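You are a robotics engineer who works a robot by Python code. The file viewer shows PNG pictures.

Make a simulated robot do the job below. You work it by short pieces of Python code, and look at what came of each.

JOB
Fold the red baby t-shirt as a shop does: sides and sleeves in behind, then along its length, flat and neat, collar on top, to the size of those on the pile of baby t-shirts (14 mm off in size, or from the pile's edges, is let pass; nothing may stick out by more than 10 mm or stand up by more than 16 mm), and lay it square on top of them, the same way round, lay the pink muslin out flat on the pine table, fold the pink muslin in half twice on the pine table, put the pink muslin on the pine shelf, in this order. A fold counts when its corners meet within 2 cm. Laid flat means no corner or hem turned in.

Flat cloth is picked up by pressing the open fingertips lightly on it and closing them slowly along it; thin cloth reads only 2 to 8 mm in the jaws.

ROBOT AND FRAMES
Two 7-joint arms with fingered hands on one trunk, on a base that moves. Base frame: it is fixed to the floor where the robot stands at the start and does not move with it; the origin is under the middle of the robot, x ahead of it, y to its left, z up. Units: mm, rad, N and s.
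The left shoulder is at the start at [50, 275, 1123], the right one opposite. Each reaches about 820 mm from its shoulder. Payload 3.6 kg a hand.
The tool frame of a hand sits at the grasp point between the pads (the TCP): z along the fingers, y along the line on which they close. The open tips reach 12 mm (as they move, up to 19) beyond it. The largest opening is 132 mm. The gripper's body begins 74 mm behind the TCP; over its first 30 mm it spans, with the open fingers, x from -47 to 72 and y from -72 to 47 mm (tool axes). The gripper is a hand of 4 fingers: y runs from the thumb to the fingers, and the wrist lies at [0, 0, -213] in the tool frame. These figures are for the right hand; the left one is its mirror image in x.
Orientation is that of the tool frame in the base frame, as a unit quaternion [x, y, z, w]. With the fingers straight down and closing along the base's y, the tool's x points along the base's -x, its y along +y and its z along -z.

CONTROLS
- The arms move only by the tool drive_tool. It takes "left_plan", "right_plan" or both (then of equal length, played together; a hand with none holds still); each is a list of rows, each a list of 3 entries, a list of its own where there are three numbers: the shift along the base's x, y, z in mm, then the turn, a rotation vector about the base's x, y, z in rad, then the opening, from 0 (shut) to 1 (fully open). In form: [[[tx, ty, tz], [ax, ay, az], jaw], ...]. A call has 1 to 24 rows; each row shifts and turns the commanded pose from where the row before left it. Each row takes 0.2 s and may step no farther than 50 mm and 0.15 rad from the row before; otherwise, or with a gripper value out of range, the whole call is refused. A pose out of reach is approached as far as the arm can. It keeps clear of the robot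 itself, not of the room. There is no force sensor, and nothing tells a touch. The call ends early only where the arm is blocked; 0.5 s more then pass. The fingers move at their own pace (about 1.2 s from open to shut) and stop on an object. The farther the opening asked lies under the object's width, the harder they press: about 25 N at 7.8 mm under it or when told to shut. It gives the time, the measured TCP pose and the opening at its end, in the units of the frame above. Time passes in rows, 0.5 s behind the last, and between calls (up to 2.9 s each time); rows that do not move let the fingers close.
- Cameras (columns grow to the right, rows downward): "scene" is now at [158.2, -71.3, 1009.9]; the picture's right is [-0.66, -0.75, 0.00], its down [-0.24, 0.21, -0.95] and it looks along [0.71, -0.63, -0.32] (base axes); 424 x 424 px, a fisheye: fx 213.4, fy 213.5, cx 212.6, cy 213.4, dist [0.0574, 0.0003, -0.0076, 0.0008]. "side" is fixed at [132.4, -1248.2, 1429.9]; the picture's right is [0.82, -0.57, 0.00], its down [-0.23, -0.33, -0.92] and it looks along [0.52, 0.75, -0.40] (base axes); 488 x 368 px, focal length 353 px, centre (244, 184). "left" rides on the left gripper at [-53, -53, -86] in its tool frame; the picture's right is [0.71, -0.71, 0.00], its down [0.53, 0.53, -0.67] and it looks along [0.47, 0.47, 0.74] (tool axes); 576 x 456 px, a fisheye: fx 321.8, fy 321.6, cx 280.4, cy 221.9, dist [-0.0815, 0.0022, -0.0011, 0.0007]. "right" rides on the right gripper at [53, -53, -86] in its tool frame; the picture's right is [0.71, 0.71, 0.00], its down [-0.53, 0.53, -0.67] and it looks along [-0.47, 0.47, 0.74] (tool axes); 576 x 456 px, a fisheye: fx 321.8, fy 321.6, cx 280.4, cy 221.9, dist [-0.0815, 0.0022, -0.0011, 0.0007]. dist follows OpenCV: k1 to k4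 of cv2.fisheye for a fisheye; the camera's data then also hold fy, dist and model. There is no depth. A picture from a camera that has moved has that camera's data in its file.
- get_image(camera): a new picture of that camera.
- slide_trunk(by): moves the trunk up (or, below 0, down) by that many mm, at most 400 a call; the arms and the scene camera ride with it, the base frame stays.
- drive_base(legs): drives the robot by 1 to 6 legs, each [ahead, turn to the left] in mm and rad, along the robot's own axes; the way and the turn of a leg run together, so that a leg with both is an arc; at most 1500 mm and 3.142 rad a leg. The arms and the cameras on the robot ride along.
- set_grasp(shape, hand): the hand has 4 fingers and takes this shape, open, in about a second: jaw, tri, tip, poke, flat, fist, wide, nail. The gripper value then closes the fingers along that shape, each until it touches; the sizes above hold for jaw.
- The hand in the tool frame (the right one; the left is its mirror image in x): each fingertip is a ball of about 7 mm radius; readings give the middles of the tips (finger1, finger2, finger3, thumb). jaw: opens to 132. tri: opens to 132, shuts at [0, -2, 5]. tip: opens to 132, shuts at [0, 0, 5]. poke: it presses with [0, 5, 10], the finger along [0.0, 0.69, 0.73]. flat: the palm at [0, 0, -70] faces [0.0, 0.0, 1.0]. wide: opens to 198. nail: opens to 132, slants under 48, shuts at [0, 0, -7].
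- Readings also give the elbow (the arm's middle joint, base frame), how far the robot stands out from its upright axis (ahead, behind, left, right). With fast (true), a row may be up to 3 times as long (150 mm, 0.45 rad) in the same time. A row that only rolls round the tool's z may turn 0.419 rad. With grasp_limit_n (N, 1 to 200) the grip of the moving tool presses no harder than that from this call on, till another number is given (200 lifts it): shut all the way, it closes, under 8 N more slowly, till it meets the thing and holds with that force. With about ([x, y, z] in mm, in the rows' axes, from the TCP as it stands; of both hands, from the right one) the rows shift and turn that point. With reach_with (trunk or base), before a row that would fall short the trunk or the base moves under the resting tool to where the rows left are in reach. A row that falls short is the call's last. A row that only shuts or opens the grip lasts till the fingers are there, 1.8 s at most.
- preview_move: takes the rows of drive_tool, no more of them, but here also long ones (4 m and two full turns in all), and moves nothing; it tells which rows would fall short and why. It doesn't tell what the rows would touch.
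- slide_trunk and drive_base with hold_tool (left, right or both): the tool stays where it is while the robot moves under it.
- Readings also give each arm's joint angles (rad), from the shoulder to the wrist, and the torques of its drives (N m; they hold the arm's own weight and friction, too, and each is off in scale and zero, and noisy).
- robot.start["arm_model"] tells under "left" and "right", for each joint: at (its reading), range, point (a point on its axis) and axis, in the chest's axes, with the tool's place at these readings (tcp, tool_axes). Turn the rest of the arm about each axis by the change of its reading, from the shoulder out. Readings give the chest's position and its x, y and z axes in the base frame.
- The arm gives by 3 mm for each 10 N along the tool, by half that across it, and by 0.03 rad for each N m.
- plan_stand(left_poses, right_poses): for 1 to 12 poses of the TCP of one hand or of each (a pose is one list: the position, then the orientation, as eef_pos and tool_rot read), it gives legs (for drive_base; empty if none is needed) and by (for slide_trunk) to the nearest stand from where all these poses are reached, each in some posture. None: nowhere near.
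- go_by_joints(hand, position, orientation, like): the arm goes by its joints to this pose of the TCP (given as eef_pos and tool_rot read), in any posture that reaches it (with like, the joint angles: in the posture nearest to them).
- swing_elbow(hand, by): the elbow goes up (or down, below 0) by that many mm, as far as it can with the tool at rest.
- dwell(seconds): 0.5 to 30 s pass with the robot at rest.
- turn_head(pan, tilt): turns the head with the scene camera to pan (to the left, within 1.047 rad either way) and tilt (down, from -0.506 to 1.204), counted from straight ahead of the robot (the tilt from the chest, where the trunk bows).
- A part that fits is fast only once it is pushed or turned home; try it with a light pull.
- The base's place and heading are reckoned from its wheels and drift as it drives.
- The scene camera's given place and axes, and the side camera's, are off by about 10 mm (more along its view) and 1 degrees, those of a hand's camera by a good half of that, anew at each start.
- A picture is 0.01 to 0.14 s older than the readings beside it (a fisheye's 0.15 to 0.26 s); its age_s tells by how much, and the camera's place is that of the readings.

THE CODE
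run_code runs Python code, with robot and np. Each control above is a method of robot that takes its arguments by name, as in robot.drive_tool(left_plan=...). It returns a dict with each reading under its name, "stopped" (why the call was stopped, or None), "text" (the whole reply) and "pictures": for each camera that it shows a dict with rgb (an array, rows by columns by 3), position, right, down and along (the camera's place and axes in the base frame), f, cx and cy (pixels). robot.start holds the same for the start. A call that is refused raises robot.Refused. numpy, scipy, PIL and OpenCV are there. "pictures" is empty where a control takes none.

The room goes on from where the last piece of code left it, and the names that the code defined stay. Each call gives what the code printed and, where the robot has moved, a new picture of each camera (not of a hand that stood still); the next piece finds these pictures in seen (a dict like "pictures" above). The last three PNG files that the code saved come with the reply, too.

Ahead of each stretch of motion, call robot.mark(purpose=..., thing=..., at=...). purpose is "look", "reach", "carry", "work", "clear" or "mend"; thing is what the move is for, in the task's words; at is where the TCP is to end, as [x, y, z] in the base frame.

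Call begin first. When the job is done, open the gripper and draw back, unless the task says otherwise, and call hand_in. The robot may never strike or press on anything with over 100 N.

Request:
begin()

```text
The code runs in /workdir/runs/start0.
t: 0.0
left_eef_pos: [414.3, -59.6, 1081.7]
left_tool_rot: [0.003, 1.0, 0.003, 0.001]
left_gripper_width: 132.0
left_shape: jaw
left_fingertips: [[-72.5, 0.5, 5.2], [0.7, 73.5, 5.1], [73.2, -0.3, 5.2], [0.2, -72.3, 4.7]]
left_joint angles: [1.93, 0.281, -1.072, 1.232, -1.354, 1.834, -0.162]
left_joint torques: [12.36, 5.11, 4.58, -1.77, -0.06, -0.07, 0.04]
left_elbow: [341.9, 207.9, 1217.3]
right_eef_pos: [335.6, -481.9, 1047.6]
right_tool_rot: [0.003, 1.0, -0.001, 0.003]
right_gripper_width: 132.0
right_shape: jaw
right_fingertips: [[72.9, 0.4, 4.9], [-0.4, 72.1, 4.8], [-71.8, -0.6, 5.0], [-0.1, -73.0, 4.5]]
right_joint angles: [0.37, 1.998, -0.103, 1.92, -1.101, 1.623, 1.962]
right_joint torques: [5.17, 10.01, 6.07, -2.7, 0.02, 0.12, -0.02]
right_elbow: [57.9, -565.0, 1233.2]
trunk travel left (down, up): [-375.0, 301.0]
robot x, y, heading: [3.0, 1.4, 0.004]
stands out: [500.0, 250.0, 350.0, 640.0]
chest position: [11.3, -0.2, 1097.9]
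chest axes: [[0.9987, 0.0, -0.05], [0.0, 1.0, 0.0001], [0.05, -0.0001, 0.9987]]
head pan, tilt: [-0.723, 0.319]
at 0 s; pictures: scene, right, left, side
```

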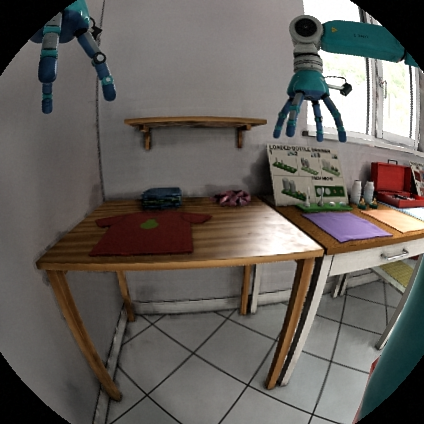

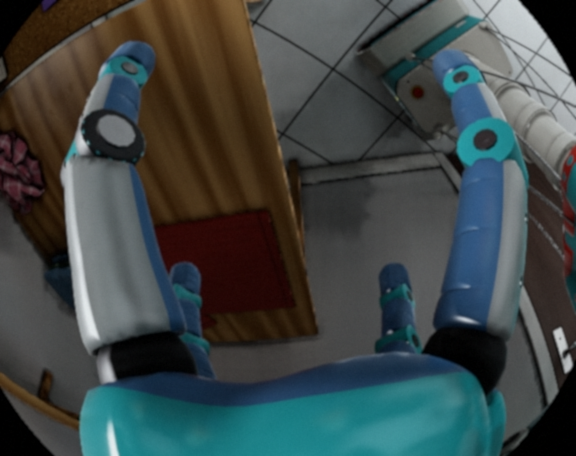

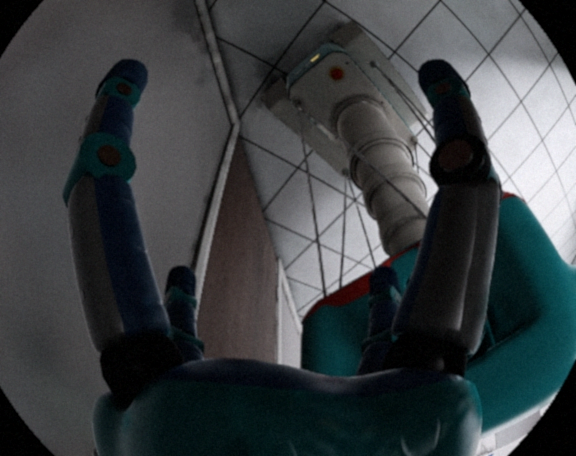

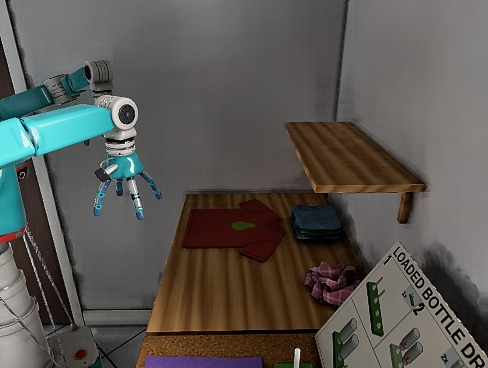

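```python
import numpy as np, cv2, os
from PIL import Image
print(robot.start.keys())
for k,v in robot.start['pictures'].items():
    print(k,{a:(b if a!='rgb' else b.shape) for a,b in v.items()})
print(robot.start['arm_model'])
print(robot.start['text'])
P=robot.start['pictures']
def save(im,name,box=None,s=3):
    a=im['rgb'] if isinstance(im,dict) else im
    if box: a=a[box[1]:box[3],box[0]:box[2]]
    a=cv2.resize(np.ascontiguousarray(a),None,fx=s,fy=s,interpolation=cv2.INTER_CUBIC)
    Image.fromarray(a).save(name)
save(P['scene'],'a.png',(20,100,340,300),4)
save(P['side'],'b.png',(130,100,440,368),4)
print(os.listdir('.'))
```

```text
dict_keys(['stopped', 'text', 't', 'left_eef_pos', 'left_tool_rot', 'left_gripper_width', 'left_shape', 'left_fingertips', 'left_joint angles', 'left_joint torques', 'left_elbow', 'right_eef_pos', 'right_tool_rot', 'right_gripper_width', 'right_shape', 'right_fingertips', 'right_joint angles', 'right_joint torques', 'right_elbow', 'trunk travel left (down, up)', 'robot x, y, heading', 'stands out', 'chest position', 'chest axes', 'head pan, tilt', 'pictures', 'arm_model'])
scene {'position': array([ 158.2,  -71.3, 1009.9]), 'right': array([-6.612e-01, -7.502e-01,  5.000e-04]), 'down': array([-0.2368,  0.2082, -0.949 ]), 'along': array([ 0.7118, -0.6276, -0.3153]), 'f': 213.4, 'cx': 212.6, 'cy': 213.4, 'fy': 213.5, 'dist': array([ 0.0574,  0.0003, -0.0076,  0.0008]), 'model': 'fisheye', 'age_s': 0.202, 'rgb': (424, 424, 3)}
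right {'position': array([ 281.2, -534.6, 1133.4]), 'right': array([-0.7024,  0.7118, -0.0045]), 'down': array([0.5263, 0.5235, 0.67  ]), 'along': array([ 0.4792,  0.4682, -0.7424]), 'f': 321.8, 'cx': 280.4, 'cy': 221.9, 'fy': 321.6, 'dist': array([-0.0815,  0.0022, -0.0011,  0.0007]), 'model': 'fisheye', 'age_s': 0.244, 'rgb': (456, 576, 3)}
left {'position': array([ 467.4, -113.3, 1167.4]), 'right': array([-0.7107, -0.7035, -0.0045]), 'down': array([-0.5242,  0.5253,  0.6703]), 'along': array([-0.4692,  0.4786, -0.7421]), 'f': 321.8, 'cx': 280.4, 'cy': 221.9, 'fy': 321.6, 'dist': array([-0.0815,  0.0022, -0.0011,  0.0007]), 'model': 'fisheye', 'age_s': 0.225, 'rgb': (456, 576, 3)}
side {'position': array([  132.4, -1248.2,  1429.9]), 'right': array([ 0.8228, -0.5683,  0.    ]), 'down': array([-0.2274, -0.3292, -0.9165]), 'along': array([ 0.5208,  0.7541, -0.4001]), 'f': 353.0, 'cx': 244.0, 'cy': 184.0, 'age_s': 0.035, 'rgb': (368, 488, 3)}
{'left': {'at': [1.92964, 0.281, -1.07198, 1.23273, -1.3542, 1.83452, -0.16197], 'range': [[-1.15192, 2.96706], [-0.40143, 2.56563], [-2.56563, 2.56563], [0.03491, 2.51327], [-2.86234, 2.86234], [-2.00713, 2.00713], [-3.00197, 3.00197]], 'point': [[19.1, 214.7, 1.5], [37.9, 274.7, 27.4], [125.5, 263.2, 58.4], [324.5, 208.4, 135.3], [364.7, 126.4, 167.1], [391.5, -60.7, 218.6], [394.4, -60.4, 163.7]], 'axis': [[0.0002, -0.9554, -0.2955], [-0.3519, -0.2766, 0.8942], [-0.9359, 0.1219, -0.3305], [0.3006, -0.2131, -0.9296], [-0.137, 0.955, -0.2632], [0.9864, 0.1558, 0.0521], [-0.0519, -0.0051, 0.9986]], 'slides': [False, False, False, False, False, False, False], 'tcp': [402.6, -59.6, 6.0], 'tool_axes': [[-0.9986, 0.0054, -0.0519], [0.0052, 1.0, 0.0054], [0.0519, 0.0051, -0.9986]]}, 'right': {'at': [0.37036, 1.99805, -0.10297, 1.92039, -1.10113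, 1.62298, 1.9621], 'range': [[-1.15192, 2.96706], [-0.40143, 2.56563], [-2.56563, 2.56563], [0.03491, 2.51327], [-2.86234, 2.86234], [-2.00713, 2.00713], [-3.00197, 3.00197]], 'point': [[19.1, -214.5, 1.5], [26.4, -282.1, 2.8], [22.0, -367.6, 40.8], [40.0, -565.0, 137.0], [133.3, -554.8, 160.2], [313.8, -481.5, 180.4], [316.9, -481.5, 125.5]], 'axis': [[-0.0002, -0.9553, 0.2956], [-0.9319, -0.107, -0.3465], [-0.0462, -0.9126, 0.4061], [-0.262, 0.4034, 0.8767], [0.9215, 0.3745, 0.103], [-0.3742, 0.9271, -0.0223], [0.0556, -0.0015, -0.9985]], 'slides': [False, False, False, False, False, False, False], 'tcp': [325.6, -481.8, -32.2], 'tool_axes': [[-0.9984, 0.007, -0.0556], [0.0071, 1.0, -0.0011], [0.0556, -0.0015, -0.9985]]}}
t: 0.0
left_eef_pos: [414.3, -59.6, 1081.7]
left_tool_rot: [0.003, 1.0, 0.003, 0.001]
left_gripper_width: 132.0
left_shape: jaw
left_fingertips: [[-72.5, 0.5, 5.2], [0.7, 73.5, 5.1], [73.2, -0.3, 5.2], [0.2, -72.3, 4.7]]
left_joint angles: [1.93, 0.281, -1.072, 1.232, -1.354, 1.834, -0.162]
left_joint torques: [12.36, 5.11, 4.58, -1.77, -0.06, -0.07, 0.04]
left_elbow: [341.9, 207.9, 1217.3]
right_eef_pos: [335.6, -481.9, 1047.6]
right_tool_rot: [0.003, 1.0, -0.001, 0.003]
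right_gripper_width: 132.0
right_shape: jaw
right_fingertips: [[72.9, 0.4, 4.9], [-0.4, 72.1, 4.8], [-71.8, -0.6, 5.0], [-0.1, -73.0, 4.5]]
right_joint angles: [0.37, 1.998, -0.103, 1.92, -1.101, 1.623, 1.962]
right_joint torques: [5.17, 10.01, 6.07, -2.7, 0.02, 0.12, -0.02]
right_elbow: [57.9, -565.0, 1233.2]
trunk travel left (down, up): [-375.0, 301.0]
robot x, y, heading: [3.0, 1.4, 0.004]
stands out: [500.0, 250.0, 350.0, 640.0]
chest position: [11.3, -0.2, 1097.9]
chest axes: [[0.9987, 0.0, -0.05], [0.0, 1.0, 0.0001], [0.05, -0.0001, 0.9987]]
head pan, tilt: [-0.723, 0.319]
['now.json', '.link', '.new', 'a.png', '.mark', '.shown', 'printed.txt', 'pics', 'b.png']
at 0 s; pictures: a.png, b.png
```

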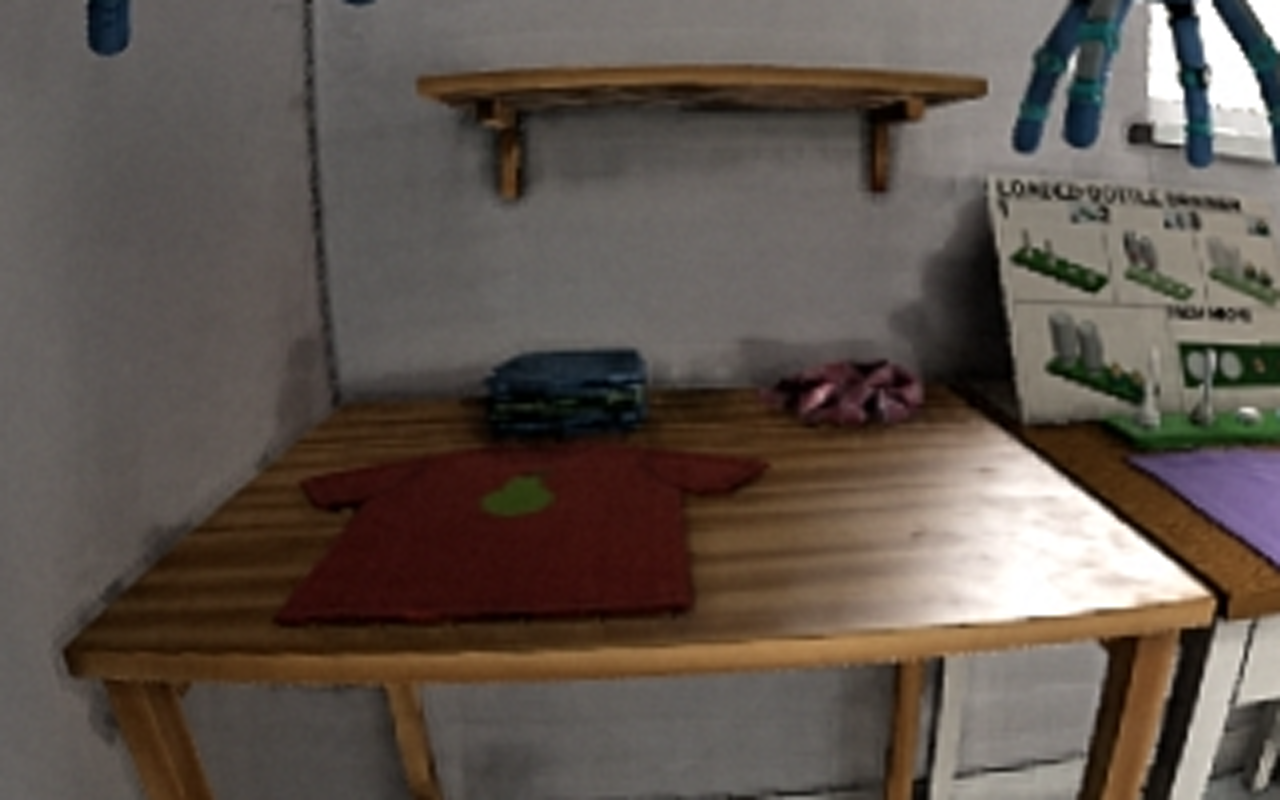

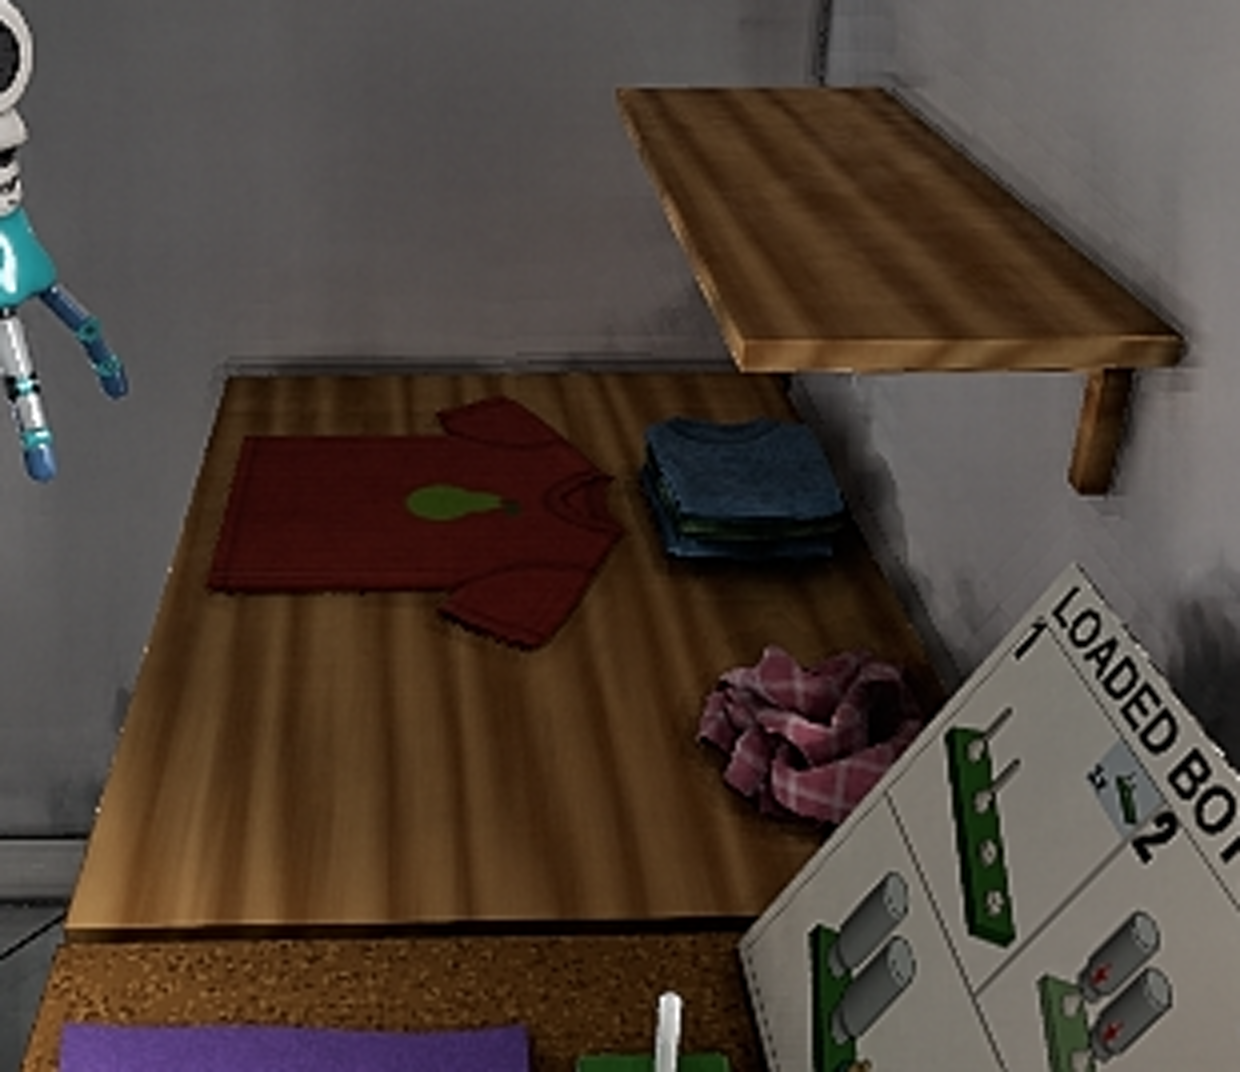

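```python
from scipy.spatial.transform import Rotation as Rot
def ray(c,u,v):
    x=(u-c['cx'])/c['f']; y=(v-c['cy'])/c.get('fy',c['f'])
    if c.get('model')=='fisheye':
        td=np.hypot(x,y); k=c['dist']; t=td
        for _ in range(20):
            f=t*(1+k[0]*t**2+k[1]*t**4+k[2]*t**6+k[3]*t**8)-td
            df=1+3*k[0]*t**2+5*k[1]*t**4+7*k[2]*t**6+9*k[3]*t**8
            t-=f/df
        d=np.array([np.sin(t)*x/max(td,1e-9),np.sin(t)*y/max(td,1e-9),np.cos(t)])
    else:
        d=np.array([x,y,1.]); d/=np.linalg.norm(d)
    return d[0]*np.array(c['right'])+d[1]*np.array(c['down'])+d[2]*np.array(c['along'])
def proj(c,p):
    p=np.asarray(p,float); q=p-np.array(c['position'])
    x=q@np.array(c['right']); y=q@np.array(c['down']); z=q@np.array(c['along'])
    if c.get('model')=='fisheye':
        r=np.hypot(x,y); t=np.arctan2(r,z); k=c['dist']
        td=t*(1+k[0]*t**2+k[1]*t**4+k[2]*t**6+k[3]*t**8); s=td/np.maximum(r,1e-9)
        return np.stack([c['cx']+c['f']*x*s,c['cy']+c.get('fy',c['f'])*y*s],-1)
    return np.stack([c['cx']+c['f']*x/z,c['cy']+c['f']*y/z],-1)
def onz(c,u,v,z):
    d=ray(c,u,v); p=np.array(c['position']); return p+d*(z-p[2])/d[2]
def tri(*obs):
    A=np.zeros((3,3)); b=np.zeros(3); L=[]
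    for c,u,v in obs:
        d=ray(c,u,v); M=np.eye(3)-np.outer(d,d); A+=M; b+=M@np.array(c['position']); L.append((M,np.array(c['position'])))
    p=np.linalg.solve(A,b); return p,[round(float(np.linalg.norm(M@(p-o))),1) for M,o in L]
np.set_printoptions(precision=1,suppress=True,linewidth=160)
S=lambda x,y:(P['scene'],20+(x+.5)/4-.5,100+(y+.5)/4-.5)
D=lambda x,y:(P['side'],130+(x+.5)/4-.5,100+(y+.5)/4-.5)
R_=lambda x,y:(P['right'],x,y)
pts={'tFL':(S(66,650),D(229,378),R_(318,333)),'tFR':(S(1216,597),D(66,929)),'tBL':(S(340,405),D(782,374)),
'hemL':(S(276,622),D(245,437),R_(295,306)),'hemR':(S(692,607),D(208,588),R_(270,209)),
'slLtop':(S(301,483),D(503,397)),'slRtop':(S(768,465),D(538,649)),'slRbot':(S(725,493),D(440,609)),
'shelfFL':(S(418,78),D(616,89)),'shelfFR':(S(987,79),D(744,338)),'pear':(S(517,497),D(445,503))}
for k,o in pts.items(): print(k,*tri(*o))
save(P['right'],'a.png',(0,0,400,380),3)
```

```text
tFL [710.5  19.3 772. ] [5.6, 10.7, 6.1]
tFR [ 304.1 -587.1  761.6] [3.3, 3.3]
tBL [1223.  -295.8  766.2] [6.6, 6.6]
hemL [ 661.3 -114.9  773.9] [5.0, 9.7, 5.8]
hemR [ 516.3 -327.8  771.7] [2.1, 7.9, 8.9]
slLtop [ 923.4 -185.   775.2] [8.0, 8.0]
slRtop [ 696.7 -538.5  767.3] [4.0, 4.0]
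slRbot [ 658.3 -458.9  773. ] [5.2, 5.2]
shelfFL [ 936.5 -330.9 1125. ] [11.6, 11.6]
shelfFR [ 647.2 -770.7 1120.4] [9.2, 9.2]
pear [ 754.8 -325.1  774.7] [4.8, 4.8]
at 0 s; pictures: a.png
```

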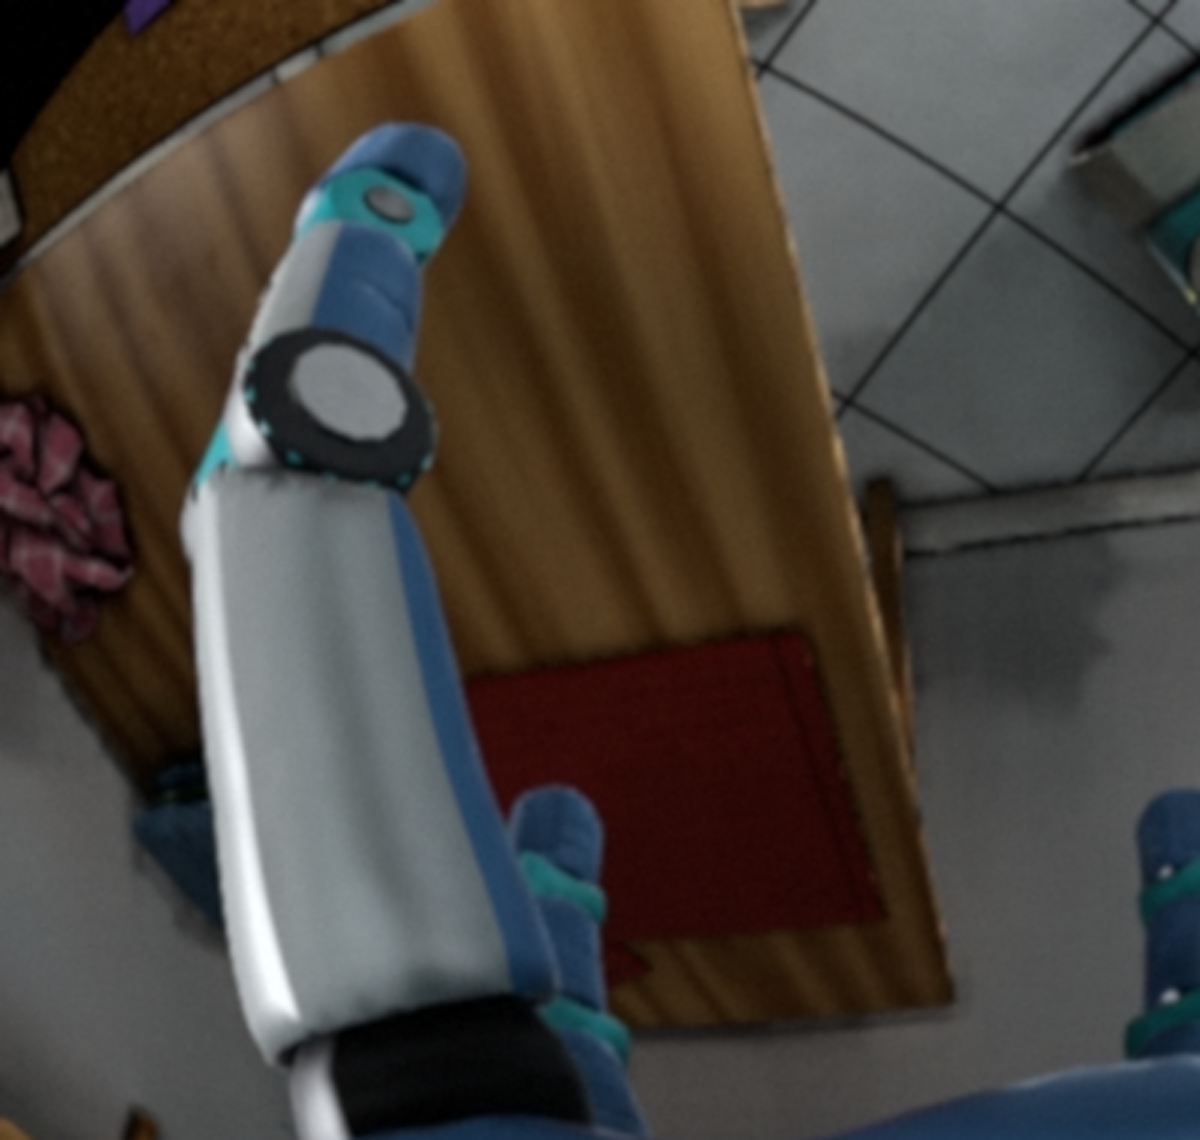

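```python
def avg(cam,n=6):
    ims=[robot.get_image(camera=cam)['pictures'][cam] for _ in range(n)]
    c=dict(ims[-1]); c['rgb']=np.mean([i['rgb'].astype(float) for i in ims],0).round().astype(np.uint8); return c
side0=avg('side'); scene0=avg('scene'); right0=avg('right',3)
TH=-0.59
def setT(th):
    global TH,EA,EL,RT
    TH=th; EA=np.array([np.cos(th),np.sin(th),0]); EL=np.array([-np.sin(th),np.cos(th),0]); RT=np.stack([EA,EL,[0,0,1]],1)
setT(-0.59)
def B(p): return np.asarray(p,float)@RT.T
def T(p): return np.asarray(p,float)@RT
def gam(a,g=0.6): return (255*(a/255.)**g).astype(np.uint8)
def ortho(c,z,ar=(540,1220),lr=(-380,460),s=1.5,name=None,g=0.65,grid=50):
    A=np.arange(ar[1],ar[0],-1/s); L=np.arange(lr[1],lr[0],-1/s)
    LL,AA=np.meshgrid(L,A); p=B(np.stack([AA,LL,np.full_like(AA,z)],-1))
    uv=proj(c,p).astype(np.float32)
    im=cv2.remap(gam(c['rgb'],g),uv[...,0],uv[...,1],cv2.INTER_CUBIC)
    if grid:
        ov=im.copy()
        for a in range(int(np.ceil(ar[0]/grid))*grid,int(ar[1]),grid):
            y=int(round((ar[1]-a)*s)); cv2.line(ov,(0,y),(im.shape[1],y),(255,255,255),1); cv2.putText(im,str(a),(2,y-2),0,0.45,(255,255,0),1); cv2.putText(ov,str(a),(2,y-2),0,0.45,(255,255,0),1)
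        for l in range(int(np.ceil(lr[0]/grid))*grid,int(lr[1]),grid):
            x=int(round((lr[1]-l)*s)); cv2.line(ov,(x,0),(x,im.shape[0]),(255,255,255),1); cv2.putText(im,str(l),(x+2,12),0,0.45,(255,255,0),1); cv2.putText(ov,str(l),(x+2,12),0,0.45,(255,255,0),1)
        im=cv2.addWeighted(im,0.75,ov,0.25,0)
    if name: Image.fromarray(im).save(name)
    return im
ortho(side0,770,name='a.png'); ortho(scene0,770,name='b.png')
save(gam(side0['rgb']),'c.png',(220,185,360,270),9)
r=robot.preview_move(right_plan=[[[0,0,-100],[0,0,0],1]]); print(r['text']); print(r.keys())
```

```text
every row is in reach
right fingertips at the last pose, as now bent (base frame): [[263.0, -481.0, 943.0], [335.0, -410.0, 944.0], [407.0, -482.0, 944.0], [334.0, -555.0, 944.0]]
dict_keys(['stopped', 'text', 'every row is in reach', 'right fingertips at the last pose, as now bent (base frame)', 'pictures'])
at 0 s; pictures: scene, side, a.png, b.png, c.png
```

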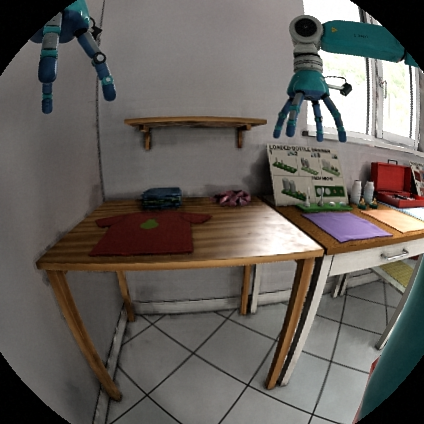

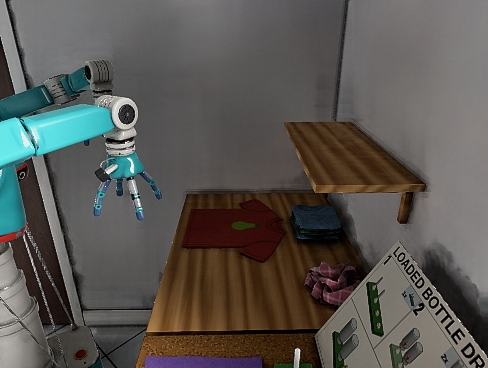

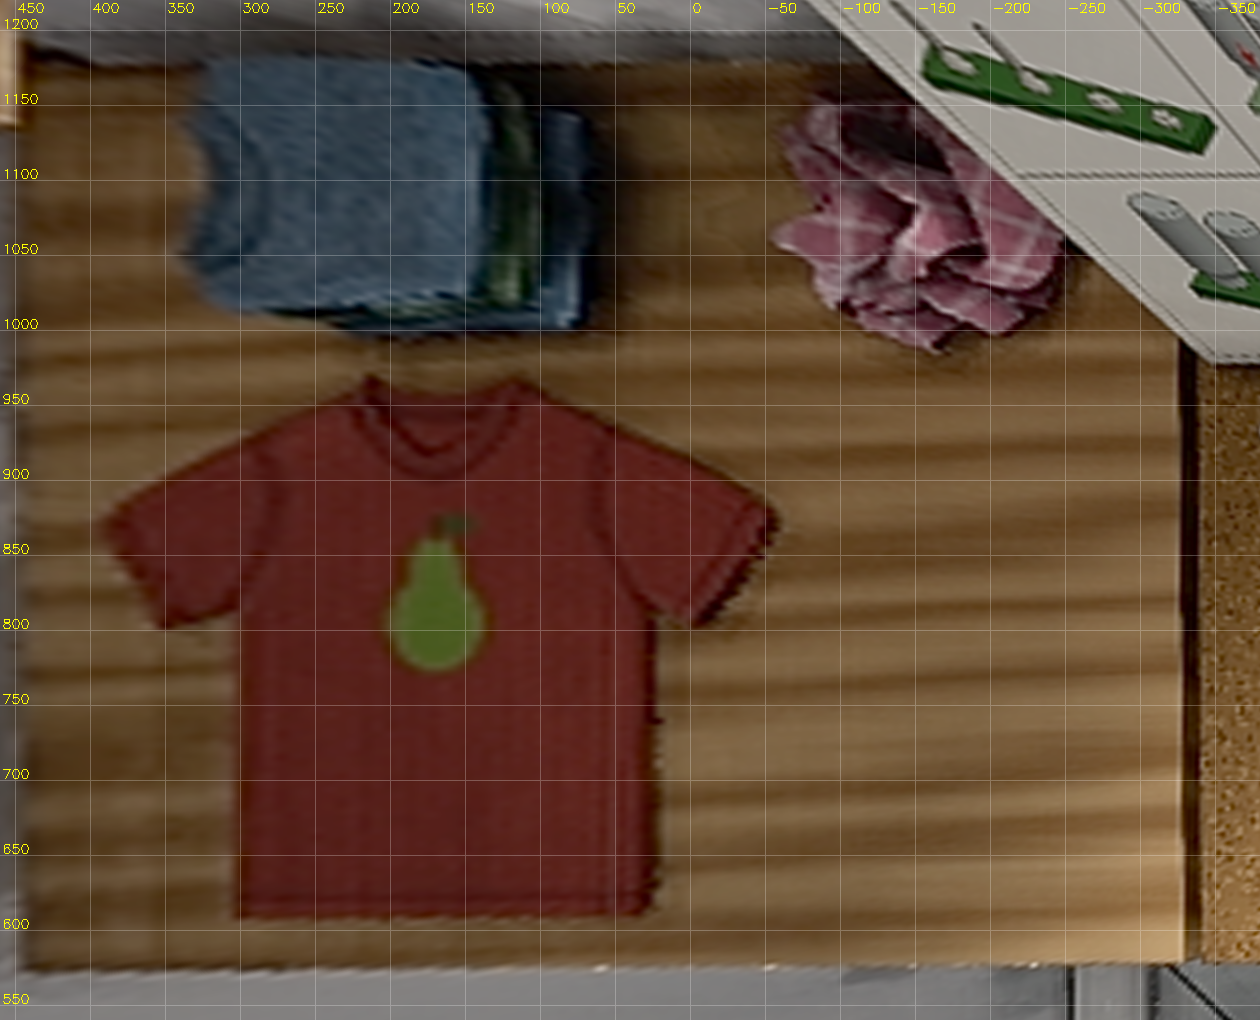

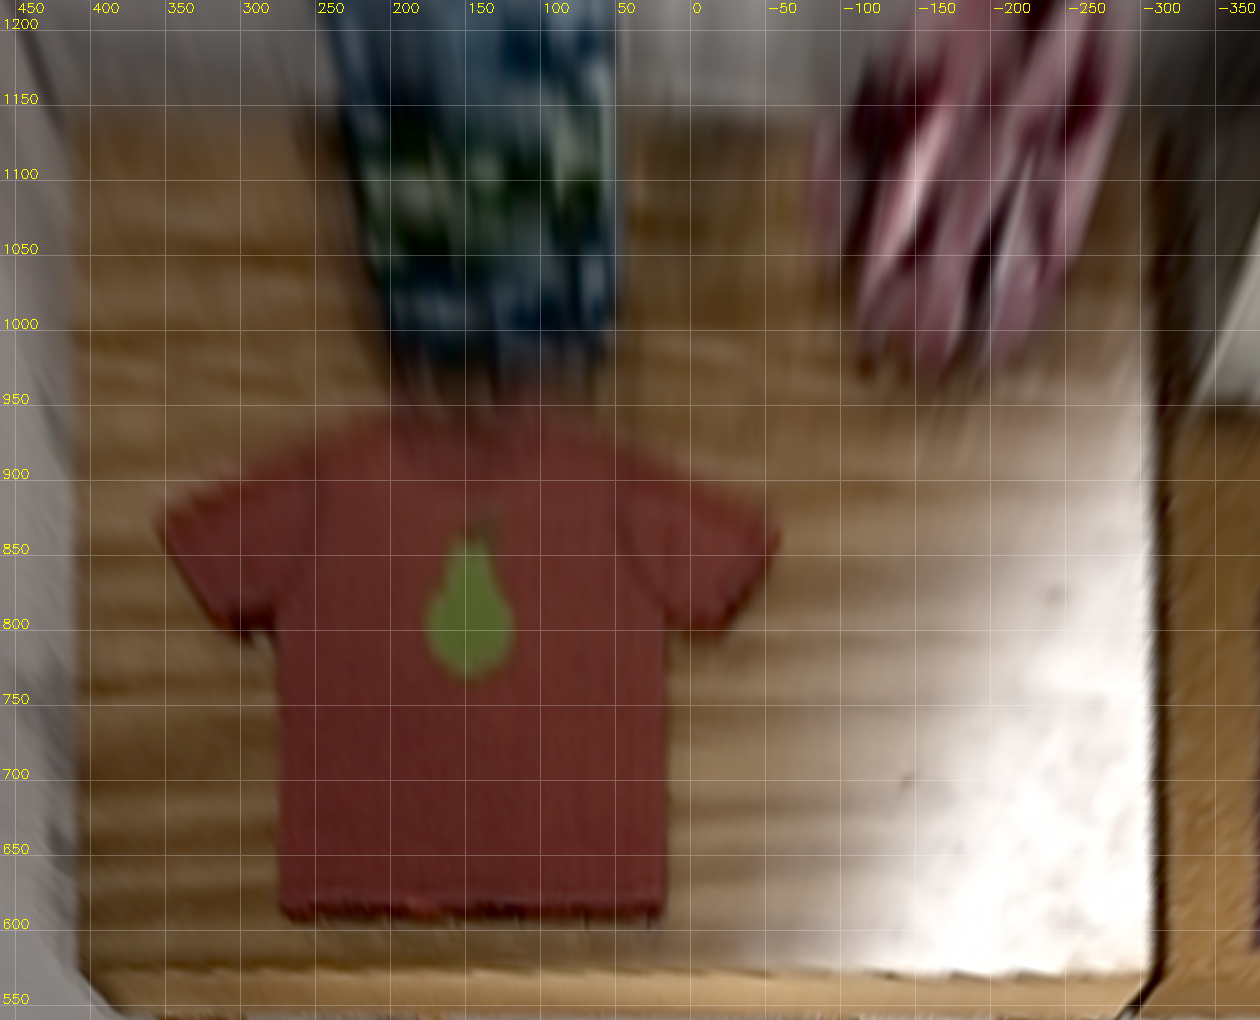

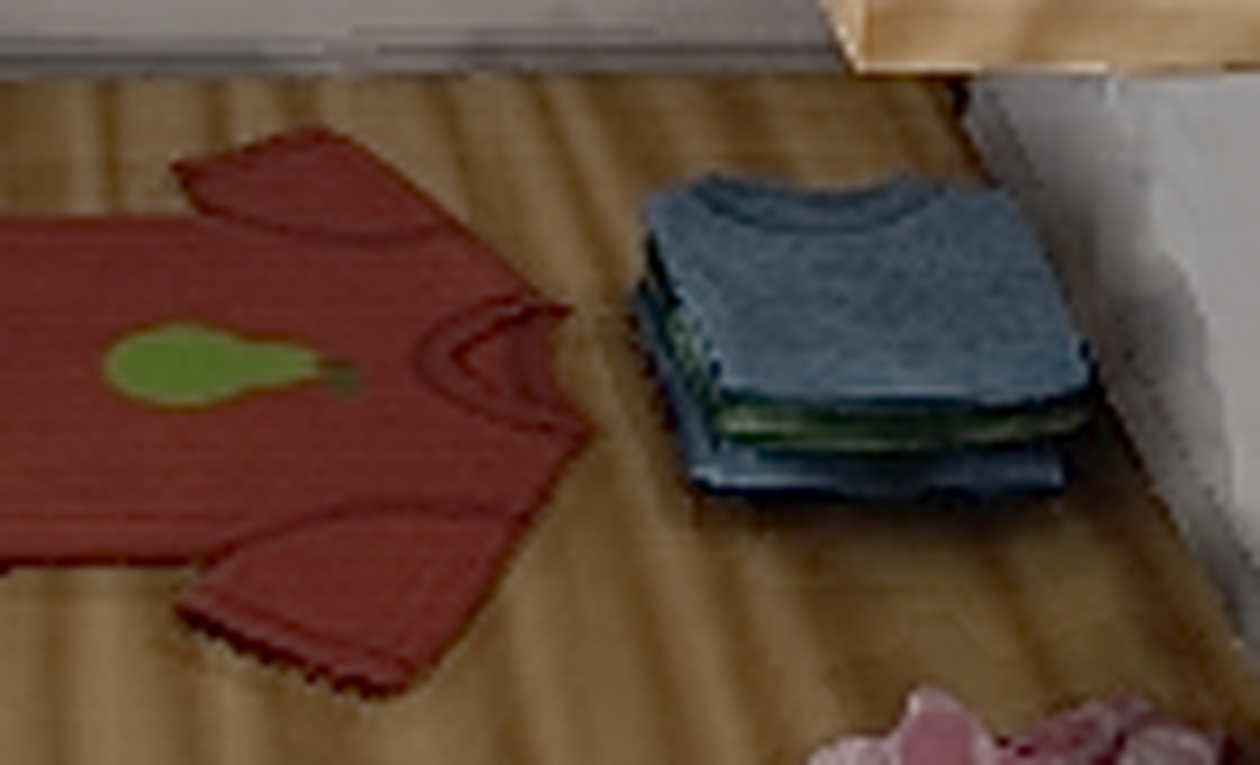

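```python
print(os.cpu_count())
left0=avg('left',4)
save(gam(left0['rgb']),'a.png',(200,0,576,400),3)
save(gam(side0['rgb']),'b.png',(0,40,200,368),4)
save(gam(scene0['rgb']),'c.png',(20,180,424,424),3)
print(robot.get_image(camera='side')['text'])
```

```text
2
taken
at 0 s; pictures: a.png, b.png, c.png
```

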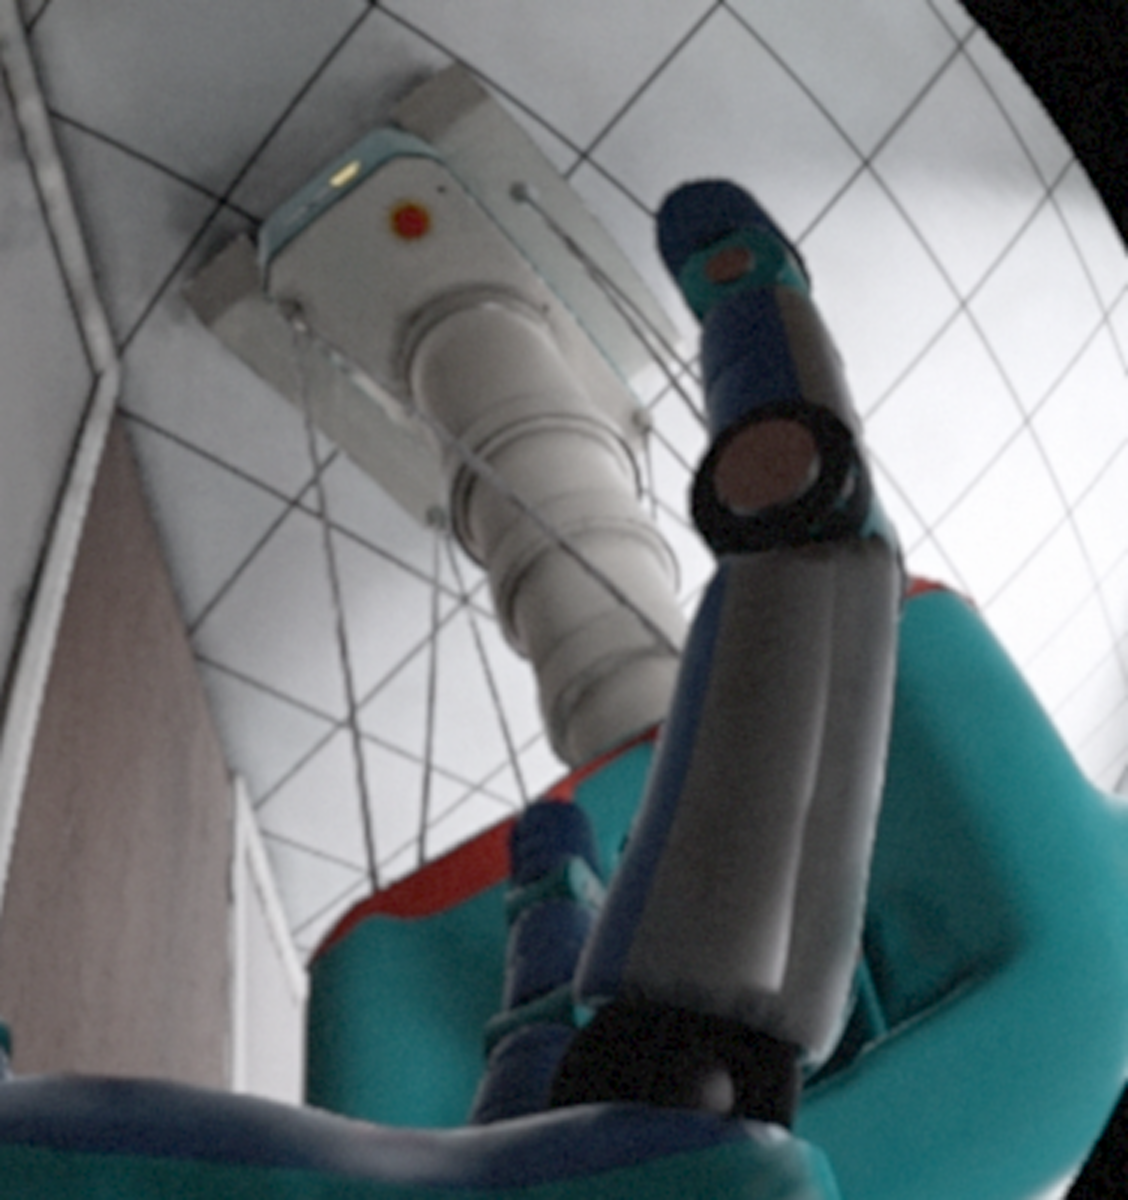

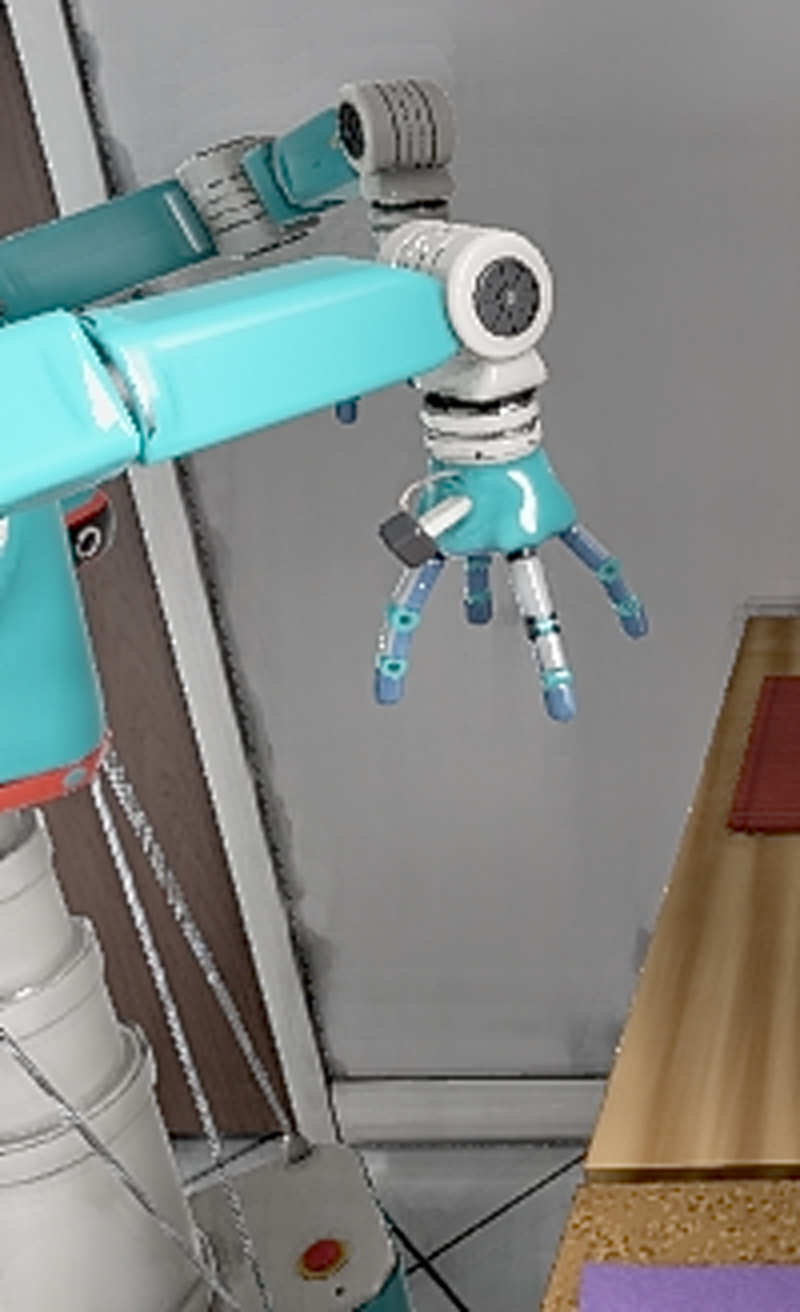

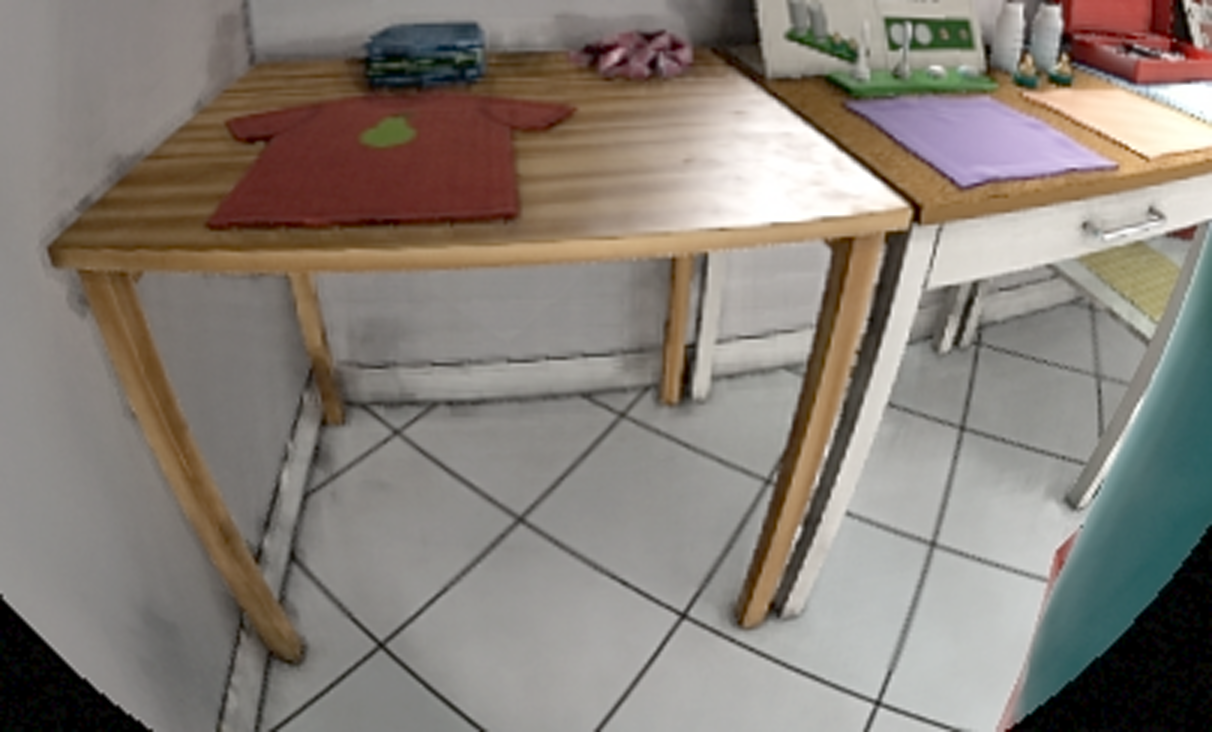

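```python
Lc=lambda x,y:(left0,200+(x+.5)/3-.5,(y+.5)/3-.5)
for n,(x,y),z in [('trackFL',(183,295),80),('trackFR',(460,62),80),('trackRR',(684,340),80),('bodyF',(320,190),170)]:
    print(n,onz(*Lc(x,y),z))
for x,y in [(25,20),(75,190),(122,355)]: print('skirt',T(onz(*Lc(x,y),0)))
Sc=lambda x,y:(scene0,20+(x+.5)/3-.5,180+(y+.5)/3-.5)
for n,(x,y) in dict(legFL=(295,660),legFR=(752,627),desk=(790,616),legBL=(333,422),legBR=(670,403),sk1=(258,725),sk2=(308,495),skb=(500,400)).items(): print(n,T(onz(*Sc(x,y),0)))
Dc=lambda x,y:(side0,(x+.5)/4-.5,40+(y+.5)/4-.5)
print('wall side',T(onz(*Dc(340,1143),0)),T(onz(*Dc(590,1143),0)))
# chest bottom front
c,u,v=Dc(100,770); d=ray(c,u,v)
for y in (-250,-200,-150,0,150): print(y, c['position']+d*(y-c['position'][1])/d[1])
print('chestL',tri(Lc(370,900),Dc(104,745)))
for x,y in [(310,965),(370,905),(930,580),(975,600)]:
    print([onz(*Lc(x,y),z) for z in (780,830,880)])
# arm model
AM=robot.start['arm_model']
def fk(h,q,cp,cax):
    m=AM[h]; R=np.eye(3); t=np.zeros(3); pts=[]; axs=[]
    for i in range(7):
        p=np.array(m['point'][i]); a=np.array(m['axis'][i]); a=a/np.linalg.norm(a)
        pts.append(R@p+t); axs.append(R@a)
        Ri=Rot.from_rotvec(a*(q[i]-m['at'][i])).as_matrix()
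        t=R@(p-Ri@p)+t; R=R@Ri
    C=np.array(cax).T; cp=np.array(cp)
    return C@(R@np.array(m['tcp'])+t)+cp, C@R@np.array(m['tool_axes']).T, np.array(pts)@C.T+cp, np.array(axs)@C.T
s=robot.start
for h in ('left','right'):
    p,R,pts,axs=fk(h,s[h+'_joint angles'],s['chest position'],s['chest axes']); print(p,s[h+'_eef_pos']); print(pts); print(np.round(R,3).tolist())
    p,R,pts,axs=fk(h,np.zeros(7),[0,0,0],np.eye(3)); print('zero',p); print(pts); print(np.round(axs,2).tolist(), np.round(R,2).tolist())
```

```text
trackFL [246.6 216.1  80. ]
trackFR [ 244.7 -224.5   80. ]
trackRR [-223.8 -224.9   80. ]
bodyF [249.8  -2.2 170. ]
skirt [479.  427.4   0. ]
skirt [233.  425.1   0. ]
skirt [ -8.9 425.8   0. ]
legFL [615.2 397.    0. ]
legFR [ 610.6 -298.7    0. ]
desk [ 613.3 -363.5    0. ]
legBL [1146.3  416.1    0. ]
legBR [1140.  -296.6    0. ]
sk1 [500.2 437.3   0. ]
sk2 [951.  431.9   0. ]
skb [1198.    61.5    0. ]
wall side [-16.7 458.    0. ] [313.3 453.2   0. ]
-250 [ 112.2 -250.   936.6]
-200 [ 111.1 -200.   911.9]
-150 [ 110.1 -150.   887.2]
0 [107.1   0.  813. ]
150 [104.1 150.  738.9]
chestL (array([ 94.4, 156.9, 806.4]), [46.0, 46.0])
[array([-41.2, 326.1, 780. ]), array([ 24.5, 269.4, 830. ]), array([ 90.1, 212.7, 880. ])]
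[array([ -7.3, 236.8, 780. ]), array([ 53.9, 191.6, 830. ]), array([115.2, 146.4, 880. ])]
[array([ -34.1, -224.3,  780. ]), array([  30.6, -209.9,  830. ]), array([  95.3, -195.6,  880. ])]
[array([ -84.8, -255.8,  780. ]), array([ -13.5, -237.4,  830. ]), array([  57.7, -219. ,  880. ])]
[ 413.8  -59.9 1083.9] [414.3, -59.6, 1081.7]
[[  30.5  214.5 1098.5]
 [  50.5  274.5 1123.4]
 [ 139.5  263.  1150. ]
 [ 342.1  208.2 1216.9]
 [ 383.9  126.2 1246.7]
 [ 413.3  -60.9 1296.8]
 [ 413.5  -60.6 1241.8]]
[[-1.0, 0.005, 0.002], [0.005, 1.0, 0.004], [-0.002, 0.005, -1.0]]
zero [  19.6  282.7 -811.4]
[[  19.1  214.7    1.5]
 [  19.   282.7    1.5]
 [  19.2  282.6  -92.1]
 [  48.4  282.6 -310.4]
 [  19.3  282.6 -402.6]
 [  19.5  282.7 -598.5]
 [  19.5  282.6 -653.5]]
[[0.0, -0.96, -0.3], [1.0, 0.0, 0.0], [-0.0, 0.0, 1.0], [0.0, -1.0, -0.0], [-0.0, -0.0, 1.0], [-0.0, -1.0, -0.0], [-0.0, -0.0, 1.0]] [[-0.0, 1.0, 0.0], [1.0, 0.0, 0.0], [0.0, 0.0, -1.0]]
[ 334.9 -482.1 1049.3] [335.6, -481.9, 1047.6]
[[  30.5 -214.7 1098.4]
 [  37.8 -282.3 1099.3]
 [  35.3 -367.8 1137.5]
 [  58.1 -565.2 1232.6]
 [ 152.5 -555.1 1251.1]
 [ 333.8 -481.9 1262.3]
 [ 334.1 -481.8 1207.3]]
[[-1.0, 0.007, 0.005], [0.007, 1.0, -0.001], [-0.005, -0.001, -1.0]]
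zero [  19.5 -282.4 -811.5]
[[  19.1 -214.5    1.5]
 [  19.1 -282.5    1.5]
 [  19.1 -282.5  -92.2]
 [  48.4 -282.5 -310.6]
 [  19.4 -282.5 -402.8]
 [  19.5 -282.4 -598.6]
 [  19.5 -282.5 -653.6]]
[[-0.0, -0.96, 0.3], [-1.0, -0.0, -0.0], [0.0, -0.0, -1.0], [0.0, -1.0, 0.0], [0.0, 0.0, -1.0], [0.0, -1.0, -0.0], [0.0, 0.0, -1.0]] [[-0.0, 1.0, 0.0], [1.0, 0.0, 0.0], [0.0, 0.0, -1.0]]
at 0 s; pictures: none, as the robot has not moved
```

```python
from scipy.optimize import least_squares
LIM={h:np.array(AM[h]['range']) for h in AM}
def rotv(a,t):
    K=np.array([[0,-a[2],a[1]],[a[2],0,-a[0]],[-a[1],a[0],0]]); return np.eye(3)+np.sin(t)*K+(1-np.cos(t))*K@K
_M={h:dict(p=np.array(AM[h]['point']),a=np.array(AM[h]['axis'])/np.linalg.norm(AM[h]['axis'],axis=1)[:,None],at=np.array(AM[h]['at']),tcp=np.array(AM[h]['tcp'])+np.array([0,0,-2.]),R=np.array(AM[h]['tool_axes']).T) for h in AM}
def fkc(h,q,C,cp):
    m=_M[h]; R=C.copy(); t=cp.copy(); pts=np.zeros((7,3)); axs=np.zeros((7,3))
    for i in range(7):
        p=m['p'][i]; pts[i]=R@p+t; axs[i]=R@m['a'][i]
        R=R@rotv(m['a'][i],q[i]-m['at'][i]); t=pts[i]-R@p
    return R@m['tcp']+t,R@m['R'],pts,axs
def Rz(t): return Rot.from_rotvec([0,0,t]).as_matrix()
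def Ry(t): return Rot.from_rotvec([0,t,0]).as_matrix()
def Rx(t): return Rot.from_rotvec([t,0,0]).as_matrix()
def chest(a0,l0,hd,dz):
    return Rz(hd)@Ry(0.05), np.array([a0,l0,1098.+dz])+Rz(hd)@np.array([8.,0,0])
RD=np.diag([-1.,1,-1])
def logR(R): return Rot.from_matrix(R).as_rotvec()
def ik(h,p,R,C,cp,q0,elb=None,it=60,marg=0.03):
    q=np.array(q0,float); lo,hi=LIM[h][:,0]+marg,LIM[h][:,1]-marg
    for k in range(it):
        x,Rq,pts,axs=fkc(h,q,C,cp)
        e=np.r_[(p-x)/300,logR(R@Rq.T)]
        J=np.r_[np.cross(axs,x-pts).T/300,axs.T]
        Jp=J.T@np.linalg.inv(J@J.T+1e-4*np.eye(6)); dq=Jp@e
        if elb is not None and k<it-12:
            Je=np.cross(axs,pts[3]-pts).T/300; Je[:,3:]=0
            N=np.eye(7)-Jp@J; dq+=0.5*N@(Je.T@((elb-pts[3])/300))
        n=np.abs(dq).max(); dq*=min(1,0.3/max(n,1e-9)); q=np.clip(q+dq,lo,hi)
        if elb is None and np.abs(e).max()<1e-4: break
    x,Rq,pts,axs=fkc(h,q,C,cp)
    return q,np.linalg.norm(p-x)+300*np.linalg.norm(logR(R@Rq.T)),pts
rng=np.random.default_rng(0)
def sols(h,p,R,C,cp,n=40):
    out=[]
    for _ in range(n):
        q0=rng.uniform([-0.5,0,-1.8,0.5,-2,-1.8,-2],[2.2,1.6,1.8,2,2,1.8,2])
        q,e,pts=ik(h,np.array(p,float),R,C,cp,q0,it=40)
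        if e<1: out.append((pts[3],q))
    return sorted(out,key=lambda o:o[0][2])
np.set_printoptions(precision=2)
C,cp=chest(320,-30,0.35,180)
for nm,h,p,R in [('Lpick','left',[622,260,780],RD),('Lhigh','left',[660,-130,1130],Rz(1.57)@RD),('Lend','left',[660,200,790],Rz(1.57)@RD)]:
    print(nm)
    for e,q in sols(h,p,R,C,cp)[::2]: print('  ',e.round(),q)
```

```text
Lpick
   [334. 279. 978.] [ 0.25  0.06 -0.35  1.57  0.13 -1.73  1.65]
   [338. 317. 986.] [ 0.31  0.19 -0.49  1.58  0.29 -1.7   1.8 ]
   [345. 177. 987.] [ 0.19 -0.31  0.03  1.57  2.83  1.69 -1.89]
   [350. 161. 994.] [ 0.2  -0.37  0.1   1.57 -0.38 -1.67  1.18]
   [350. 161. 994.] [ 0.2  -0.37  0.1   1.57 -0.38 -1.67  1.18]
   [350. 161. 994.] [ 0.2  -0.37  0.1   1.57 -0.38 -1.67  1.18]
   [350. 161. 994.] [ 0.2  -0.37  0.1   1.57 -0.38 -1.67  1.18]
   [ 349.  356. 1001.] [ 0.38  0.31 -0.65  1.58 -2.69  1.64 -1.19]
   [ 360.  381. 1016.] [ 0.45  0.4  -0.77  1.58 -2.58  1.58 -1.08]
   [ 365.  391. 1023.] [ 0.48  0.43 -0.83  1.59 -2.53  1.56 -1.04]
   [ 372.  401. 1032.] [ 0.52  0.47 -0.89  1.59 -2.49  1.52 -1.  ]
   [ 376.  407. 1038.] [ 0.55  0.49 -0.93  1.59  0.68 -1.5   2.17]
   [ 404.  433. 1074.] [ 0.7   0.58 -1.16  1.59 -2.3   1.36 -0.82]
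Lhigh
   [ 560.  130. 1266.] [ 1.67 -0.34 -0.87  1.09 -1.91  1.88  1.3 ]
   [ 566.  143. 1325.] [ 1.88 -0.22 -1.15  1.1   1.62 -1.63 -1.8 ]
   [ 563.  143. 1348.] [ 1.97 -0.19 -1.25  1.1  -1.38  1.54  1.33]
   [ 556.  138. 1378.] [ 2.09 -0.16 -1.4   1.11 -1.19  1.42  1.29]
   [ 496.   82. 1454.] [ 2.54 -0.2  -1.93  1.1  -0.37  1.09  0.95]
   [ 474.   60. 1461.] [ 2.66 -0.25 -2.08  1.1  -0.11  1.06  0.81]
Lend
   [387. 297. 999.] [ 0.45  0.1  -0.61  1.44 -2.83  1.69  0.37]
   [ 373.  162. 1002.] [ 0.29 -0.37 -0.05  1.43  2.8   1.68 -0.17]
   [ 373.  162. 1002.] [ 0.29 -0.37 -0.05  1.43  2.8   1.68 -0.17]
   [ 397.  320. 1009.] [ 0.51  0.18 -0.72  1.44 -2.71  1.65  0.47]
   [ 461.  393. 1089.] [ 0.87  0.43 -1.29  1.45  0.92 -1.34 -2.29]
   [ 470.  397. 1101.] [ 0.92  0.44 -1.36  1.46  0.97 -1.29 -2.25]
   [ 476.  398. 1108.] [ 0.95  0.44 -1.4   1.46  1.   -1.26 -2.23]
   [ 515.  394. 1164.] [ 1.19  0.45 -1.73  1.46 -1.93  1.02  1.04]
   [ 520.  392. 1171.] [ 1.21  0.44 -1.77  1.46 -1.9   0.99  1.05]
   [ 547.  368. 1212.] [ 1.39  0.38 -2.03  1.45  1.41 -0.79 -2.02]
   [ 577.  301. 1263.] [ 1.63  0.18 -2.42  1.44  1.79 -0.43 -2.04]
at 0 s; pictures: none, as the robot has not moved
```

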